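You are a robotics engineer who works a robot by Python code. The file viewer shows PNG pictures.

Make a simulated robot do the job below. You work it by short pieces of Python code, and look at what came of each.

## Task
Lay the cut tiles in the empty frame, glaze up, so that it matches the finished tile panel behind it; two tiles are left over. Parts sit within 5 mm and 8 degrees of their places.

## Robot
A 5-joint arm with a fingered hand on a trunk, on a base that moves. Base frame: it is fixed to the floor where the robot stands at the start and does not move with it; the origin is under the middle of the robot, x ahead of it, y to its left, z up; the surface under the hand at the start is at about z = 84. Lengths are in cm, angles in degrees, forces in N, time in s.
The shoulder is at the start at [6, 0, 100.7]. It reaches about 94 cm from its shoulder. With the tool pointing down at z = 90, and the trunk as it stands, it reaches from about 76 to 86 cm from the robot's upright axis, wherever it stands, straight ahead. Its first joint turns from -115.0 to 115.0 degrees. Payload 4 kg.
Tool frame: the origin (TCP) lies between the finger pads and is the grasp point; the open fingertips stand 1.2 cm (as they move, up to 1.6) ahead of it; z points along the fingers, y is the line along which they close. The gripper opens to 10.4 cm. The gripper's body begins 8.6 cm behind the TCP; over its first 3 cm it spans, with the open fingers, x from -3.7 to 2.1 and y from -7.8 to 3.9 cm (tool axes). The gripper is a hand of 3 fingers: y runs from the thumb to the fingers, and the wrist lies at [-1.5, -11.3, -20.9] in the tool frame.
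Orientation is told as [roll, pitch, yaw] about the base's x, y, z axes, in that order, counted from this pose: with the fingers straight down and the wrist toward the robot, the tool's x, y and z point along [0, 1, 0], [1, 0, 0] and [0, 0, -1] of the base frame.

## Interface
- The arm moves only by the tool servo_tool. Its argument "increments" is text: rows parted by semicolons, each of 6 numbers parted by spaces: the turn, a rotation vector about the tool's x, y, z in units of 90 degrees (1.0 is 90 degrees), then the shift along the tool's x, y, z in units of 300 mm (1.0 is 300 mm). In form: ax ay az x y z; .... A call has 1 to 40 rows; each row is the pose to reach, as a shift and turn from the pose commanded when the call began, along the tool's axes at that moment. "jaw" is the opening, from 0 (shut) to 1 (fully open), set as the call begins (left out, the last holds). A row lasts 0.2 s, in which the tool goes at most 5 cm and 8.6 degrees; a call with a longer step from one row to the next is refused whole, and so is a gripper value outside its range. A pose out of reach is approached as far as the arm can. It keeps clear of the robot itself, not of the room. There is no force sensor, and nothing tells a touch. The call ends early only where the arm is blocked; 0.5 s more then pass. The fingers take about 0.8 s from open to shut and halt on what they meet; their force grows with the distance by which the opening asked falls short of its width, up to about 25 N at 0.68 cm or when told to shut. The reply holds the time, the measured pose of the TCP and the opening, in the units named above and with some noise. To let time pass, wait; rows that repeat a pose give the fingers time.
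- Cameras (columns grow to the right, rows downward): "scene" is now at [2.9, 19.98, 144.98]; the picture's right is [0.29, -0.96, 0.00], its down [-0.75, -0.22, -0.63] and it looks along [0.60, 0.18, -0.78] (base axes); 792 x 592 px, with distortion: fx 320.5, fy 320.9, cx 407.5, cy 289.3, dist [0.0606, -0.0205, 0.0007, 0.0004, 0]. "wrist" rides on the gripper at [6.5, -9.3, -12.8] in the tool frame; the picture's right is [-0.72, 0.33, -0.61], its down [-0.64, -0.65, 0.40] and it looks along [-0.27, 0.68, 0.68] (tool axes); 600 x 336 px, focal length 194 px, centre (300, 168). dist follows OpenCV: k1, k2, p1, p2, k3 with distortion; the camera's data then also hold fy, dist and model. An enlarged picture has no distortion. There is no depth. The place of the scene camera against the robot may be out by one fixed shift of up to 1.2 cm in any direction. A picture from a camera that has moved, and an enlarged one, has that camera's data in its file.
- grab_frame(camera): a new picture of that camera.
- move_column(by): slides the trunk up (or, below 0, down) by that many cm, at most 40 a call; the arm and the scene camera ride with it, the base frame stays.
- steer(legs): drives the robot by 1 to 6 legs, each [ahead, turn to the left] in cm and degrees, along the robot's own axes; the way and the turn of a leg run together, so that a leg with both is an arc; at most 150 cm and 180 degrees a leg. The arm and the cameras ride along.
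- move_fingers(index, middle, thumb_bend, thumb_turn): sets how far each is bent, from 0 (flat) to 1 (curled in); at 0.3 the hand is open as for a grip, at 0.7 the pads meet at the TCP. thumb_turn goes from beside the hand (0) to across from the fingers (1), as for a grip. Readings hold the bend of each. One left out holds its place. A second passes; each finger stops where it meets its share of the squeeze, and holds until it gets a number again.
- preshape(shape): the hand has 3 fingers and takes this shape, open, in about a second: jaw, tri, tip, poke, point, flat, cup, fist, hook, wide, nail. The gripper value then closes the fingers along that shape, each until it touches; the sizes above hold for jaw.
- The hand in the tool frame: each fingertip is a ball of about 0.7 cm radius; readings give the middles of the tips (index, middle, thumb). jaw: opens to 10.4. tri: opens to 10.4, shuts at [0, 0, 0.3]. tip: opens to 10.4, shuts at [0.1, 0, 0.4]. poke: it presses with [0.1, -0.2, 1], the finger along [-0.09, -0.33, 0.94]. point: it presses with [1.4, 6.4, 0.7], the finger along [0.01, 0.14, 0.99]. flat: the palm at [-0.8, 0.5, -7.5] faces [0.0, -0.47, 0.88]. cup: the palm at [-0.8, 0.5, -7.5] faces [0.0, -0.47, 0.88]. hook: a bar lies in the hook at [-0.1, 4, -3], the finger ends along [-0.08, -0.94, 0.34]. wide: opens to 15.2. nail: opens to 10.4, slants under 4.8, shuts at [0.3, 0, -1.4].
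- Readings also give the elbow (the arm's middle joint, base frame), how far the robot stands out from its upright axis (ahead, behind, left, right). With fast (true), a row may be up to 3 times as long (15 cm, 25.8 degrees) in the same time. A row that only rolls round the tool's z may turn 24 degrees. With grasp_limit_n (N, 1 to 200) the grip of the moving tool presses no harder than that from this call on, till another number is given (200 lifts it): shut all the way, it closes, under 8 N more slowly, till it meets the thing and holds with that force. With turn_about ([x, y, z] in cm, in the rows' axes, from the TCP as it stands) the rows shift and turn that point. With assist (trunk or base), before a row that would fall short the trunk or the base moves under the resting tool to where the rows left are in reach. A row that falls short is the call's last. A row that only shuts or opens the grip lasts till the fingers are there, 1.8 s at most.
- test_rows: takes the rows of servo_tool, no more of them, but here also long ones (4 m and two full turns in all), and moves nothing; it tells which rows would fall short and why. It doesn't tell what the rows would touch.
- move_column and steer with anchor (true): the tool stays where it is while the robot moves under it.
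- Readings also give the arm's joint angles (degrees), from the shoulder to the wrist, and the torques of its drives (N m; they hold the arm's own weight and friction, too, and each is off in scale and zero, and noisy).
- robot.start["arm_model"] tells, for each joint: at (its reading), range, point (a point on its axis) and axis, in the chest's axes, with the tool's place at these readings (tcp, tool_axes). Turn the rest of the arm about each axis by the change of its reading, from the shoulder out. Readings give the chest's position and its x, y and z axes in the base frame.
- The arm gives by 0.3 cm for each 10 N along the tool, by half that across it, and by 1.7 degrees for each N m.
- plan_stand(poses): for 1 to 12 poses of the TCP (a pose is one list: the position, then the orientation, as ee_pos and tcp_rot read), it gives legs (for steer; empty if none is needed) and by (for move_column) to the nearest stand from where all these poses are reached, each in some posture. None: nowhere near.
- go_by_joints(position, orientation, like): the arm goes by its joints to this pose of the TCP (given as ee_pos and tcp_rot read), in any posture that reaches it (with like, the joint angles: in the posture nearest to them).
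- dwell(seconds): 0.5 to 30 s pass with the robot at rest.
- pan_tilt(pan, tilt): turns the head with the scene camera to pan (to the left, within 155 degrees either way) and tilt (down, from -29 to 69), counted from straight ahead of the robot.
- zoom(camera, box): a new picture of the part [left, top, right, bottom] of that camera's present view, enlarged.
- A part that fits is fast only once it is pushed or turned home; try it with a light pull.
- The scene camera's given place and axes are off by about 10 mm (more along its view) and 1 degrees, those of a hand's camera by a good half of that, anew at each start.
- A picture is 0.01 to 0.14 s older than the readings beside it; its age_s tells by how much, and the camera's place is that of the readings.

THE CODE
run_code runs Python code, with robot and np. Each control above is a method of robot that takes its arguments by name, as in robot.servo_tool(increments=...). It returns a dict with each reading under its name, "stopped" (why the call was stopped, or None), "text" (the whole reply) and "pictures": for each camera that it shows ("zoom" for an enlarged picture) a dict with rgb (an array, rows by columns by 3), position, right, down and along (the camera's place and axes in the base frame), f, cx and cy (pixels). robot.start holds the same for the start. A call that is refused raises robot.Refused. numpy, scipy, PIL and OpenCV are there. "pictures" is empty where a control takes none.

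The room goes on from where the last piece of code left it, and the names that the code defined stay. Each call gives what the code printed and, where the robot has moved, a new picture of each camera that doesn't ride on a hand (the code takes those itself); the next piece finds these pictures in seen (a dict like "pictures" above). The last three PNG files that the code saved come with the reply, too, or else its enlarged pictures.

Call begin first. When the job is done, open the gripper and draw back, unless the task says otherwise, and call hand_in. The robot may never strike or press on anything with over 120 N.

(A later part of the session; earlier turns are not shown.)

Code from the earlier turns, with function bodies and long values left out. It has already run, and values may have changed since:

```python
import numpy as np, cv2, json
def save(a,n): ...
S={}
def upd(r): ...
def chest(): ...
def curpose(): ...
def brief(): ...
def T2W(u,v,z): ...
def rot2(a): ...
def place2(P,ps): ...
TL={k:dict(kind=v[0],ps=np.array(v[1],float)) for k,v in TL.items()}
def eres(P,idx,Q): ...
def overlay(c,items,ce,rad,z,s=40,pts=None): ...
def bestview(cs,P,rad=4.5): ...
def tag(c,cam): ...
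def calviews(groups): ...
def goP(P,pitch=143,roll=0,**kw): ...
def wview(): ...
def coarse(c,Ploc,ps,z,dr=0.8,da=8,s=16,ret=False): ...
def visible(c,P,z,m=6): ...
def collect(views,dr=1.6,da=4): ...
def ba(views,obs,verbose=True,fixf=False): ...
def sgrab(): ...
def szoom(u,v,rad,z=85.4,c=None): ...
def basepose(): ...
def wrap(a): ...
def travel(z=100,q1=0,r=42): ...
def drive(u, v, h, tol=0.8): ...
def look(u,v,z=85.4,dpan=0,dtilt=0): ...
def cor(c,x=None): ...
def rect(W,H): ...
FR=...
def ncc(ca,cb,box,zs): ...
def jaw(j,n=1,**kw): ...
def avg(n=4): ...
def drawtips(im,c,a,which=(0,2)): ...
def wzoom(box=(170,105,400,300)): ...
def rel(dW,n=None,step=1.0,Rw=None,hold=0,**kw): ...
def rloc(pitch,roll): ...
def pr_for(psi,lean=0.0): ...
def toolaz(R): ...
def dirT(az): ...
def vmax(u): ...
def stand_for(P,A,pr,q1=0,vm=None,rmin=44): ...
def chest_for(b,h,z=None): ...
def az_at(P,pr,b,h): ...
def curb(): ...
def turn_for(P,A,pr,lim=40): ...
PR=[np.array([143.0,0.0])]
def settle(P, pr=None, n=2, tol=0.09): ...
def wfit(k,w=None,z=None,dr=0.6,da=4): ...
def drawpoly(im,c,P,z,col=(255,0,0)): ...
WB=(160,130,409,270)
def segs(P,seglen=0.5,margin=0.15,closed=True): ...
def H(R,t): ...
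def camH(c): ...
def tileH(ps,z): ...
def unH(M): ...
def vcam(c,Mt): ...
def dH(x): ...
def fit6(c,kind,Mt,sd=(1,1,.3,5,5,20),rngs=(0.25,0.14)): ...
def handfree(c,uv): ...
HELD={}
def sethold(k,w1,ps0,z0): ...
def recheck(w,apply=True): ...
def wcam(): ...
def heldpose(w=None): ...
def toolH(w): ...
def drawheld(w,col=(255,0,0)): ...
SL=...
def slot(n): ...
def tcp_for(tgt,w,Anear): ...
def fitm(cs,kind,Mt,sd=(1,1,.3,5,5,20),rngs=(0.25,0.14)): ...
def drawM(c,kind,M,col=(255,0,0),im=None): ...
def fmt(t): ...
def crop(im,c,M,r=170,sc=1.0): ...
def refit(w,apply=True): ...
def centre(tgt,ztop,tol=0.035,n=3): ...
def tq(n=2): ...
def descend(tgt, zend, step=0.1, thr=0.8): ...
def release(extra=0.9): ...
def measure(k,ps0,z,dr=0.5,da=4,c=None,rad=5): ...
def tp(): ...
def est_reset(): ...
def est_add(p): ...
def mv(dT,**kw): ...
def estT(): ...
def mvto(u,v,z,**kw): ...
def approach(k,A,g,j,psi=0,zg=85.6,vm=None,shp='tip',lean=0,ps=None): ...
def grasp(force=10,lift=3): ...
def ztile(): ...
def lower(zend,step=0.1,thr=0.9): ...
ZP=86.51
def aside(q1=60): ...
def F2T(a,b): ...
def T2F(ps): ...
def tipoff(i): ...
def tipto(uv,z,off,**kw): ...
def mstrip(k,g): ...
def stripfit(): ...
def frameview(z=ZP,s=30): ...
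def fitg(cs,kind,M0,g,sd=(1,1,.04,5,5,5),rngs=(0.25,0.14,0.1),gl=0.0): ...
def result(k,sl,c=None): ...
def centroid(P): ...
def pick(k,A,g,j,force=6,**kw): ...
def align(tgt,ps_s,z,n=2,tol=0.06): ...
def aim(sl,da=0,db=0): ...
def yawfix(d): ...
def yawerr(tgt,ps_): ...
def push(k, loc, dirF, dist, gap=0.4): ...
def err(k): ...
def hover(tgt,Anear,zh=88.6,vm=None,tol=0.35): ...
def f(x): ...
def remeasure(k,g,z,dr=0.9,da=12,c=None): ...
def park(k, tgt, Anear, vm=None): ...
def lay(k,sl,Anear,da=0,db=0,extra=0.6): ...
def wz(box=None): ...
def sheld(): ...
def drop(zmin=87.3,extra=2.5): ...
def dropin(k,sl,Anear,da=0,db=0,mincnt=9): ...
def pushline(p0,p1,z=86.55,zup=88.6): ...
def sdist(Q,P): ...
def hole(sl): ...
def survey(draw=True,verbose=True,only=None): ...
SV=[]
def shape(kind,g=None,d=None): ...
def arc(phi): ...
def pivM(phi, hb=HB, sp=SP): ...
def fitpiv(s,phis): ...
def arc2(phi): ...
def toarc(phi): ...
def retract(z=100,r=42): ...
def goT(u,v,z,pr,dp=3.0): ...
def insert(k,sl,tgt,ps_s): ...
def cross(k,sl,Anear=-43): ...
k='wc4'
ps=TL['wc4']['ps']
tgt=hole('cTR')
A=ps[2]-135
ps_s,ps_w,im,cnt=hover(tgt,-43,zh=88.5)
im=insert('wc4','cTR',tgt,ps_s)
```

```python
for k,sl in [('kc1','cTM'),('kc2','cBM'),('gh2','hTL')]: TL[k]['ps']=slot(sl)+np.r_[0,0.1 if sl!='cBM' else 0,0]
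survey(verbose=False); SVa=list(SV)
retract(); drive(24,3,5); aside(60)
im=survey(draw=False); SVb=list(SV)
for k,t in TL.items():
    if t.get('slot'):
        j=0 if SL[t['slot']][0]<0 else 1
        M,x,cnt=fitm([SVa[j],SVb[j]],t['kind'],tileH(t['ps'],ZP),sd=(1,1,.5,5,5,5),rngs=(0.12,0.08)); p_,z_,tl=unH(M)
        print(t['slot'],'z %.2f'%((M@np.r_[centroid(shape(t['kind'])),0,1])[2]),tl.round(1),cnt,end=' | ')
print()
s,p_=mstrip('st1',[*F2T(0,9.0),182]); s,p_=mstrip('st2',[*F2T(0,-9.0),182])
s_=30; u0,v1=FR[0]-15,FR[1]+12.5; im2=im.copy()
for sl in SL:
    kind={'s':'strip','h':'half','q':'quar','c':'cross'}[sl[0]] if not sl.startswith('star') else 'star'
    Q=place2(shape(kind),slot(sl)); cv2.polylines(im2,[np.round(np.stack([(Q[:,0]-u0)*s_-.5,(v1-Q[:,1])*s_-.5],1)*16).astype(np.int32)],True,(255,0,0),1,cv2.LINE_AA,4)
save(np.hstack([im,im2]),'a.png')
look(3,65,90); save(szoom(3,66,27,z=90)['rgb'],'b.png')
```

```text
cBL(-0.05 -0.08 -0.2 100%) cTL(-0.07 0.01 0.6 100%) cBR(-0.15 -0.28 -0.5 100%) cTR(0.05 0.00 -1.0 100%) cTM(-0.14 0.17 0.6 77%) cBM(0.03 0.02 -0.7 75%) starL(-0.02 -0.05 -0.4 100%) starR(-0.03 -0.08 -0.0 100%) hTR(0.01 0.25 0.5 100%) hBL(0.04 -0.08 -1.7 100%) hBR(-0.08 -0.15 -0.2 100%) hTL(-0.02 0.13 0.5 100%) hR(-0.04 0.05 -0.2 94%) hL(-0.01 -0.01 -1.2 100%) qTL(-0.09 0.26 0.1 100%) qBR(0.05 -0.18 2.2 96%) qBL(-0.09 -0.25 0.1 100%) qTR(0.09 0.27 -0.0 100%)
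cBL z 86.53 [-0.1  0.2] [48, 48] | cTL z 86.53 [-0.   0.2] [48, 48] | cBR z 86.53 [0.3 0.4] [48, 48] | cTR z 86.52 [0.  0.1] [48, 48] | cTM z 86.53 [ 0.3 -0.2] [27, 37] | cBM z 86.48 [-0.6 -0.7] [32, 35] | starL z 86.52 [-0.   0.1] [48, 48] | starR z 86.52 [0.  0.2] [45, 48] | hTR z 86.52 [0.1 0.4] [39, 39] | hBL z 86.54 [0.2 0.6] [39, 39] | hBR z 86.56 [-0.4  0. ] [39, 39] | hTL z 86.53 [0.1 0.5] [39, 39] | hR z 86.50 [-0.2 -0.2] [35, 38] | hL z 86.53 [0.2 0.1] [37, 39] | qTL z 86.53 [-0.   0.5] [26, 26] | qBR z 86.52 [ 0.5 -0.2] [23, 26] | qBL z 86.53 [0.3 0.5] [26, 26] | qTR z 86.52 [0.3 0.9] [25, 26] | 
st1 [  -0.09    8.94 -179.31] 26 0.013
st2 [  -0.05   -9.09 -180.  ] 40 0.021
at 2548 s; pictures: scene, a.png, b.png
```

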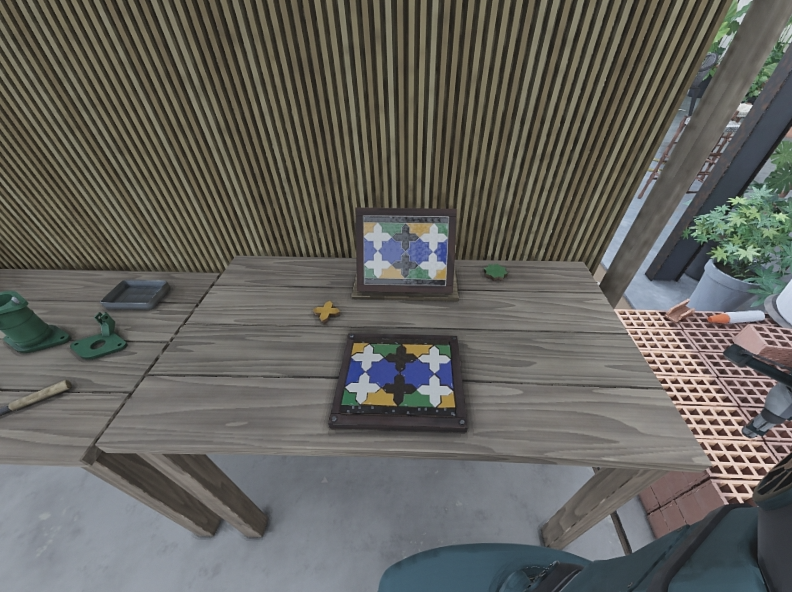

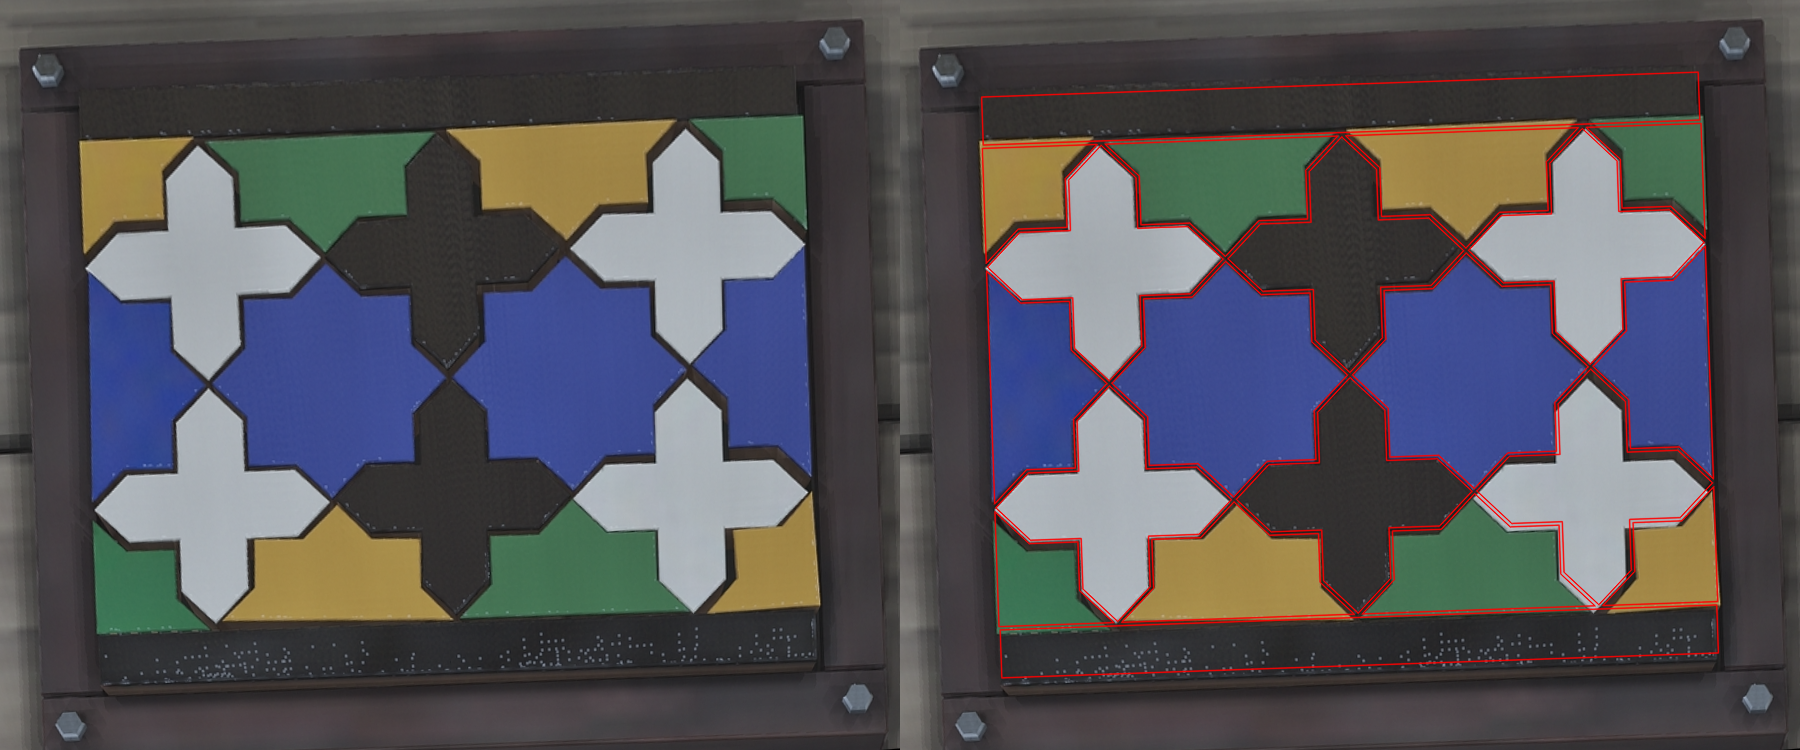

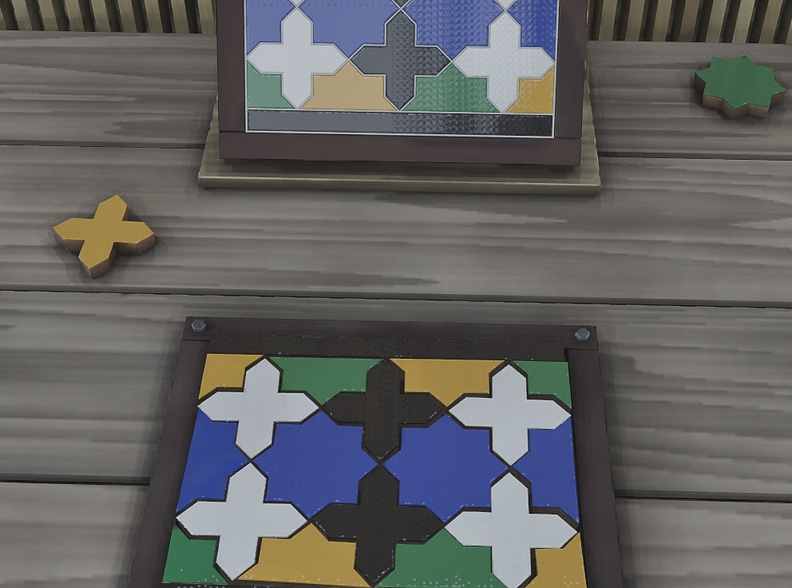

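```python
upd(robot.preshape(shape='jaw')); jaw(1.0,n=2,grasp_limit_n=200); upd(robot.dwell(seconds=3)); brief()
c=sgrab()
for k in ('yc','gs'):
    p0=TL[k]['ps'].copy(); remeasure(k,p0,85.35,dr=0.5,da=4,c=c); print('moved',(TL[k]['ps']-p0).round(2))
survey(draw=False); print('worst',max(np.linalg.norm(t['err'][:2]) for t in TL.values() if t.get('slot')).round(2),max(abs(t['err'][2]) for t in TL.values() if t.get('slot')).round(1))
look(3,65,90); save(robot.zoom(camera='scene',box=[240,190,570,437])['pictures']['zoom']['rgb'],'a.png')
```

```text
t 2553.4 ee [61.09, -26.67, 103.86] [-0.2, -0.1, -19.1] gap 9.81 q [ 60.   -9.4 130.5  21.9  -0.3] base [16.6, -17.7, 40.5] chz 105.84 stop None
yc at [-19.83  68.83  -1.01] frame [-21.99  20.57  -3.01] edges 1.0 0.005 tilt [ 0.2 -0.1]
moved [ 0.02 -0.02  0.02]
gs at [ 30.57  90.11 -14.84] frame [ 29.12  40.08 -16.83] edges 1.0 0.01 tilt [ 0.4 -0. ]
moved [ 0.01 -0.01  0.11]
cBL(-0.05 -0.07 -0.2 100%) cTL(-0.06 0.01 0.6 100%) cBR(-0.15 -0.29 -0.5 100%) cTR(0.04 -0.00 -1.0 100%) cTM(-0.15 0.17 0.7 79%) cBM(0.01 0.02 -0.6 66%) starL(-0.02 -0.05 -0.4 100%) starR(-0.03 -0.09 -0.0 100%) hTR(0.01 0.25 0.5 100%) hBL(0.04 -0.07 -1.7 100%) hBR(-0.08 -0.16 -0.2 100%) hTL(-0.02 0.13 0.5 100%) hR(-0.04 0.05 -0.2 94%) hL(-0.01 -0.01 -1.3 100%) qTL(-0.08 0.26 0.0 100%) qBR(0.04 -0.18 2.3 100%) qBL(-0.09 -0.25 0.1 100%) qTR(0.09 0.27 -0.0 100%)
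worst 0.32 2.3
at 2556 s; pictures: scene, a.png
```

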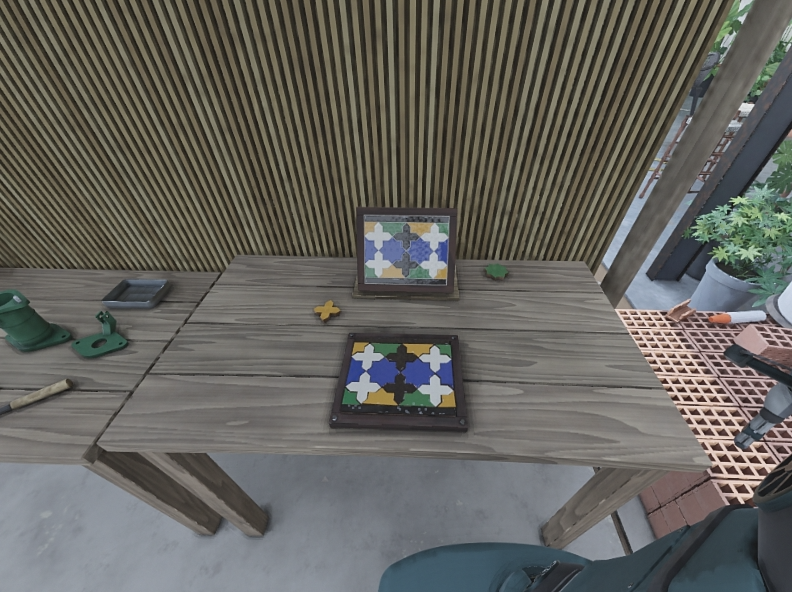

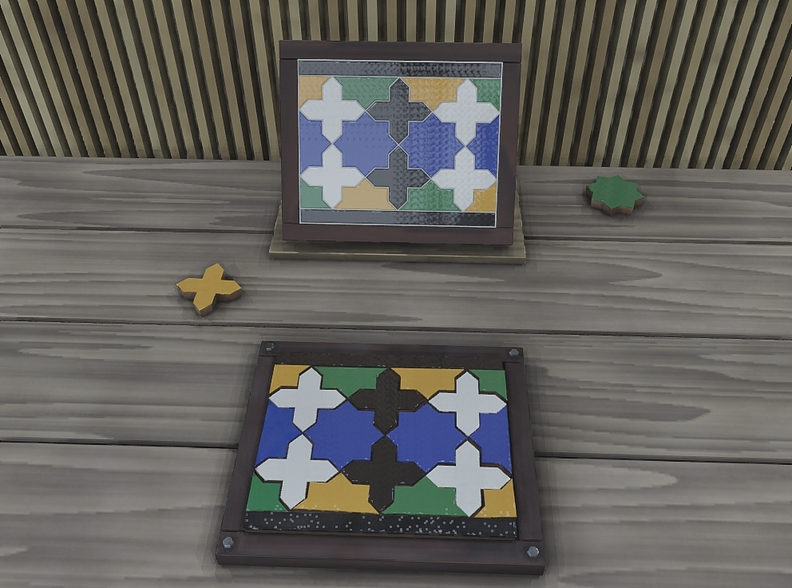

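Request:
hand_in()

```text
Handed in.
```

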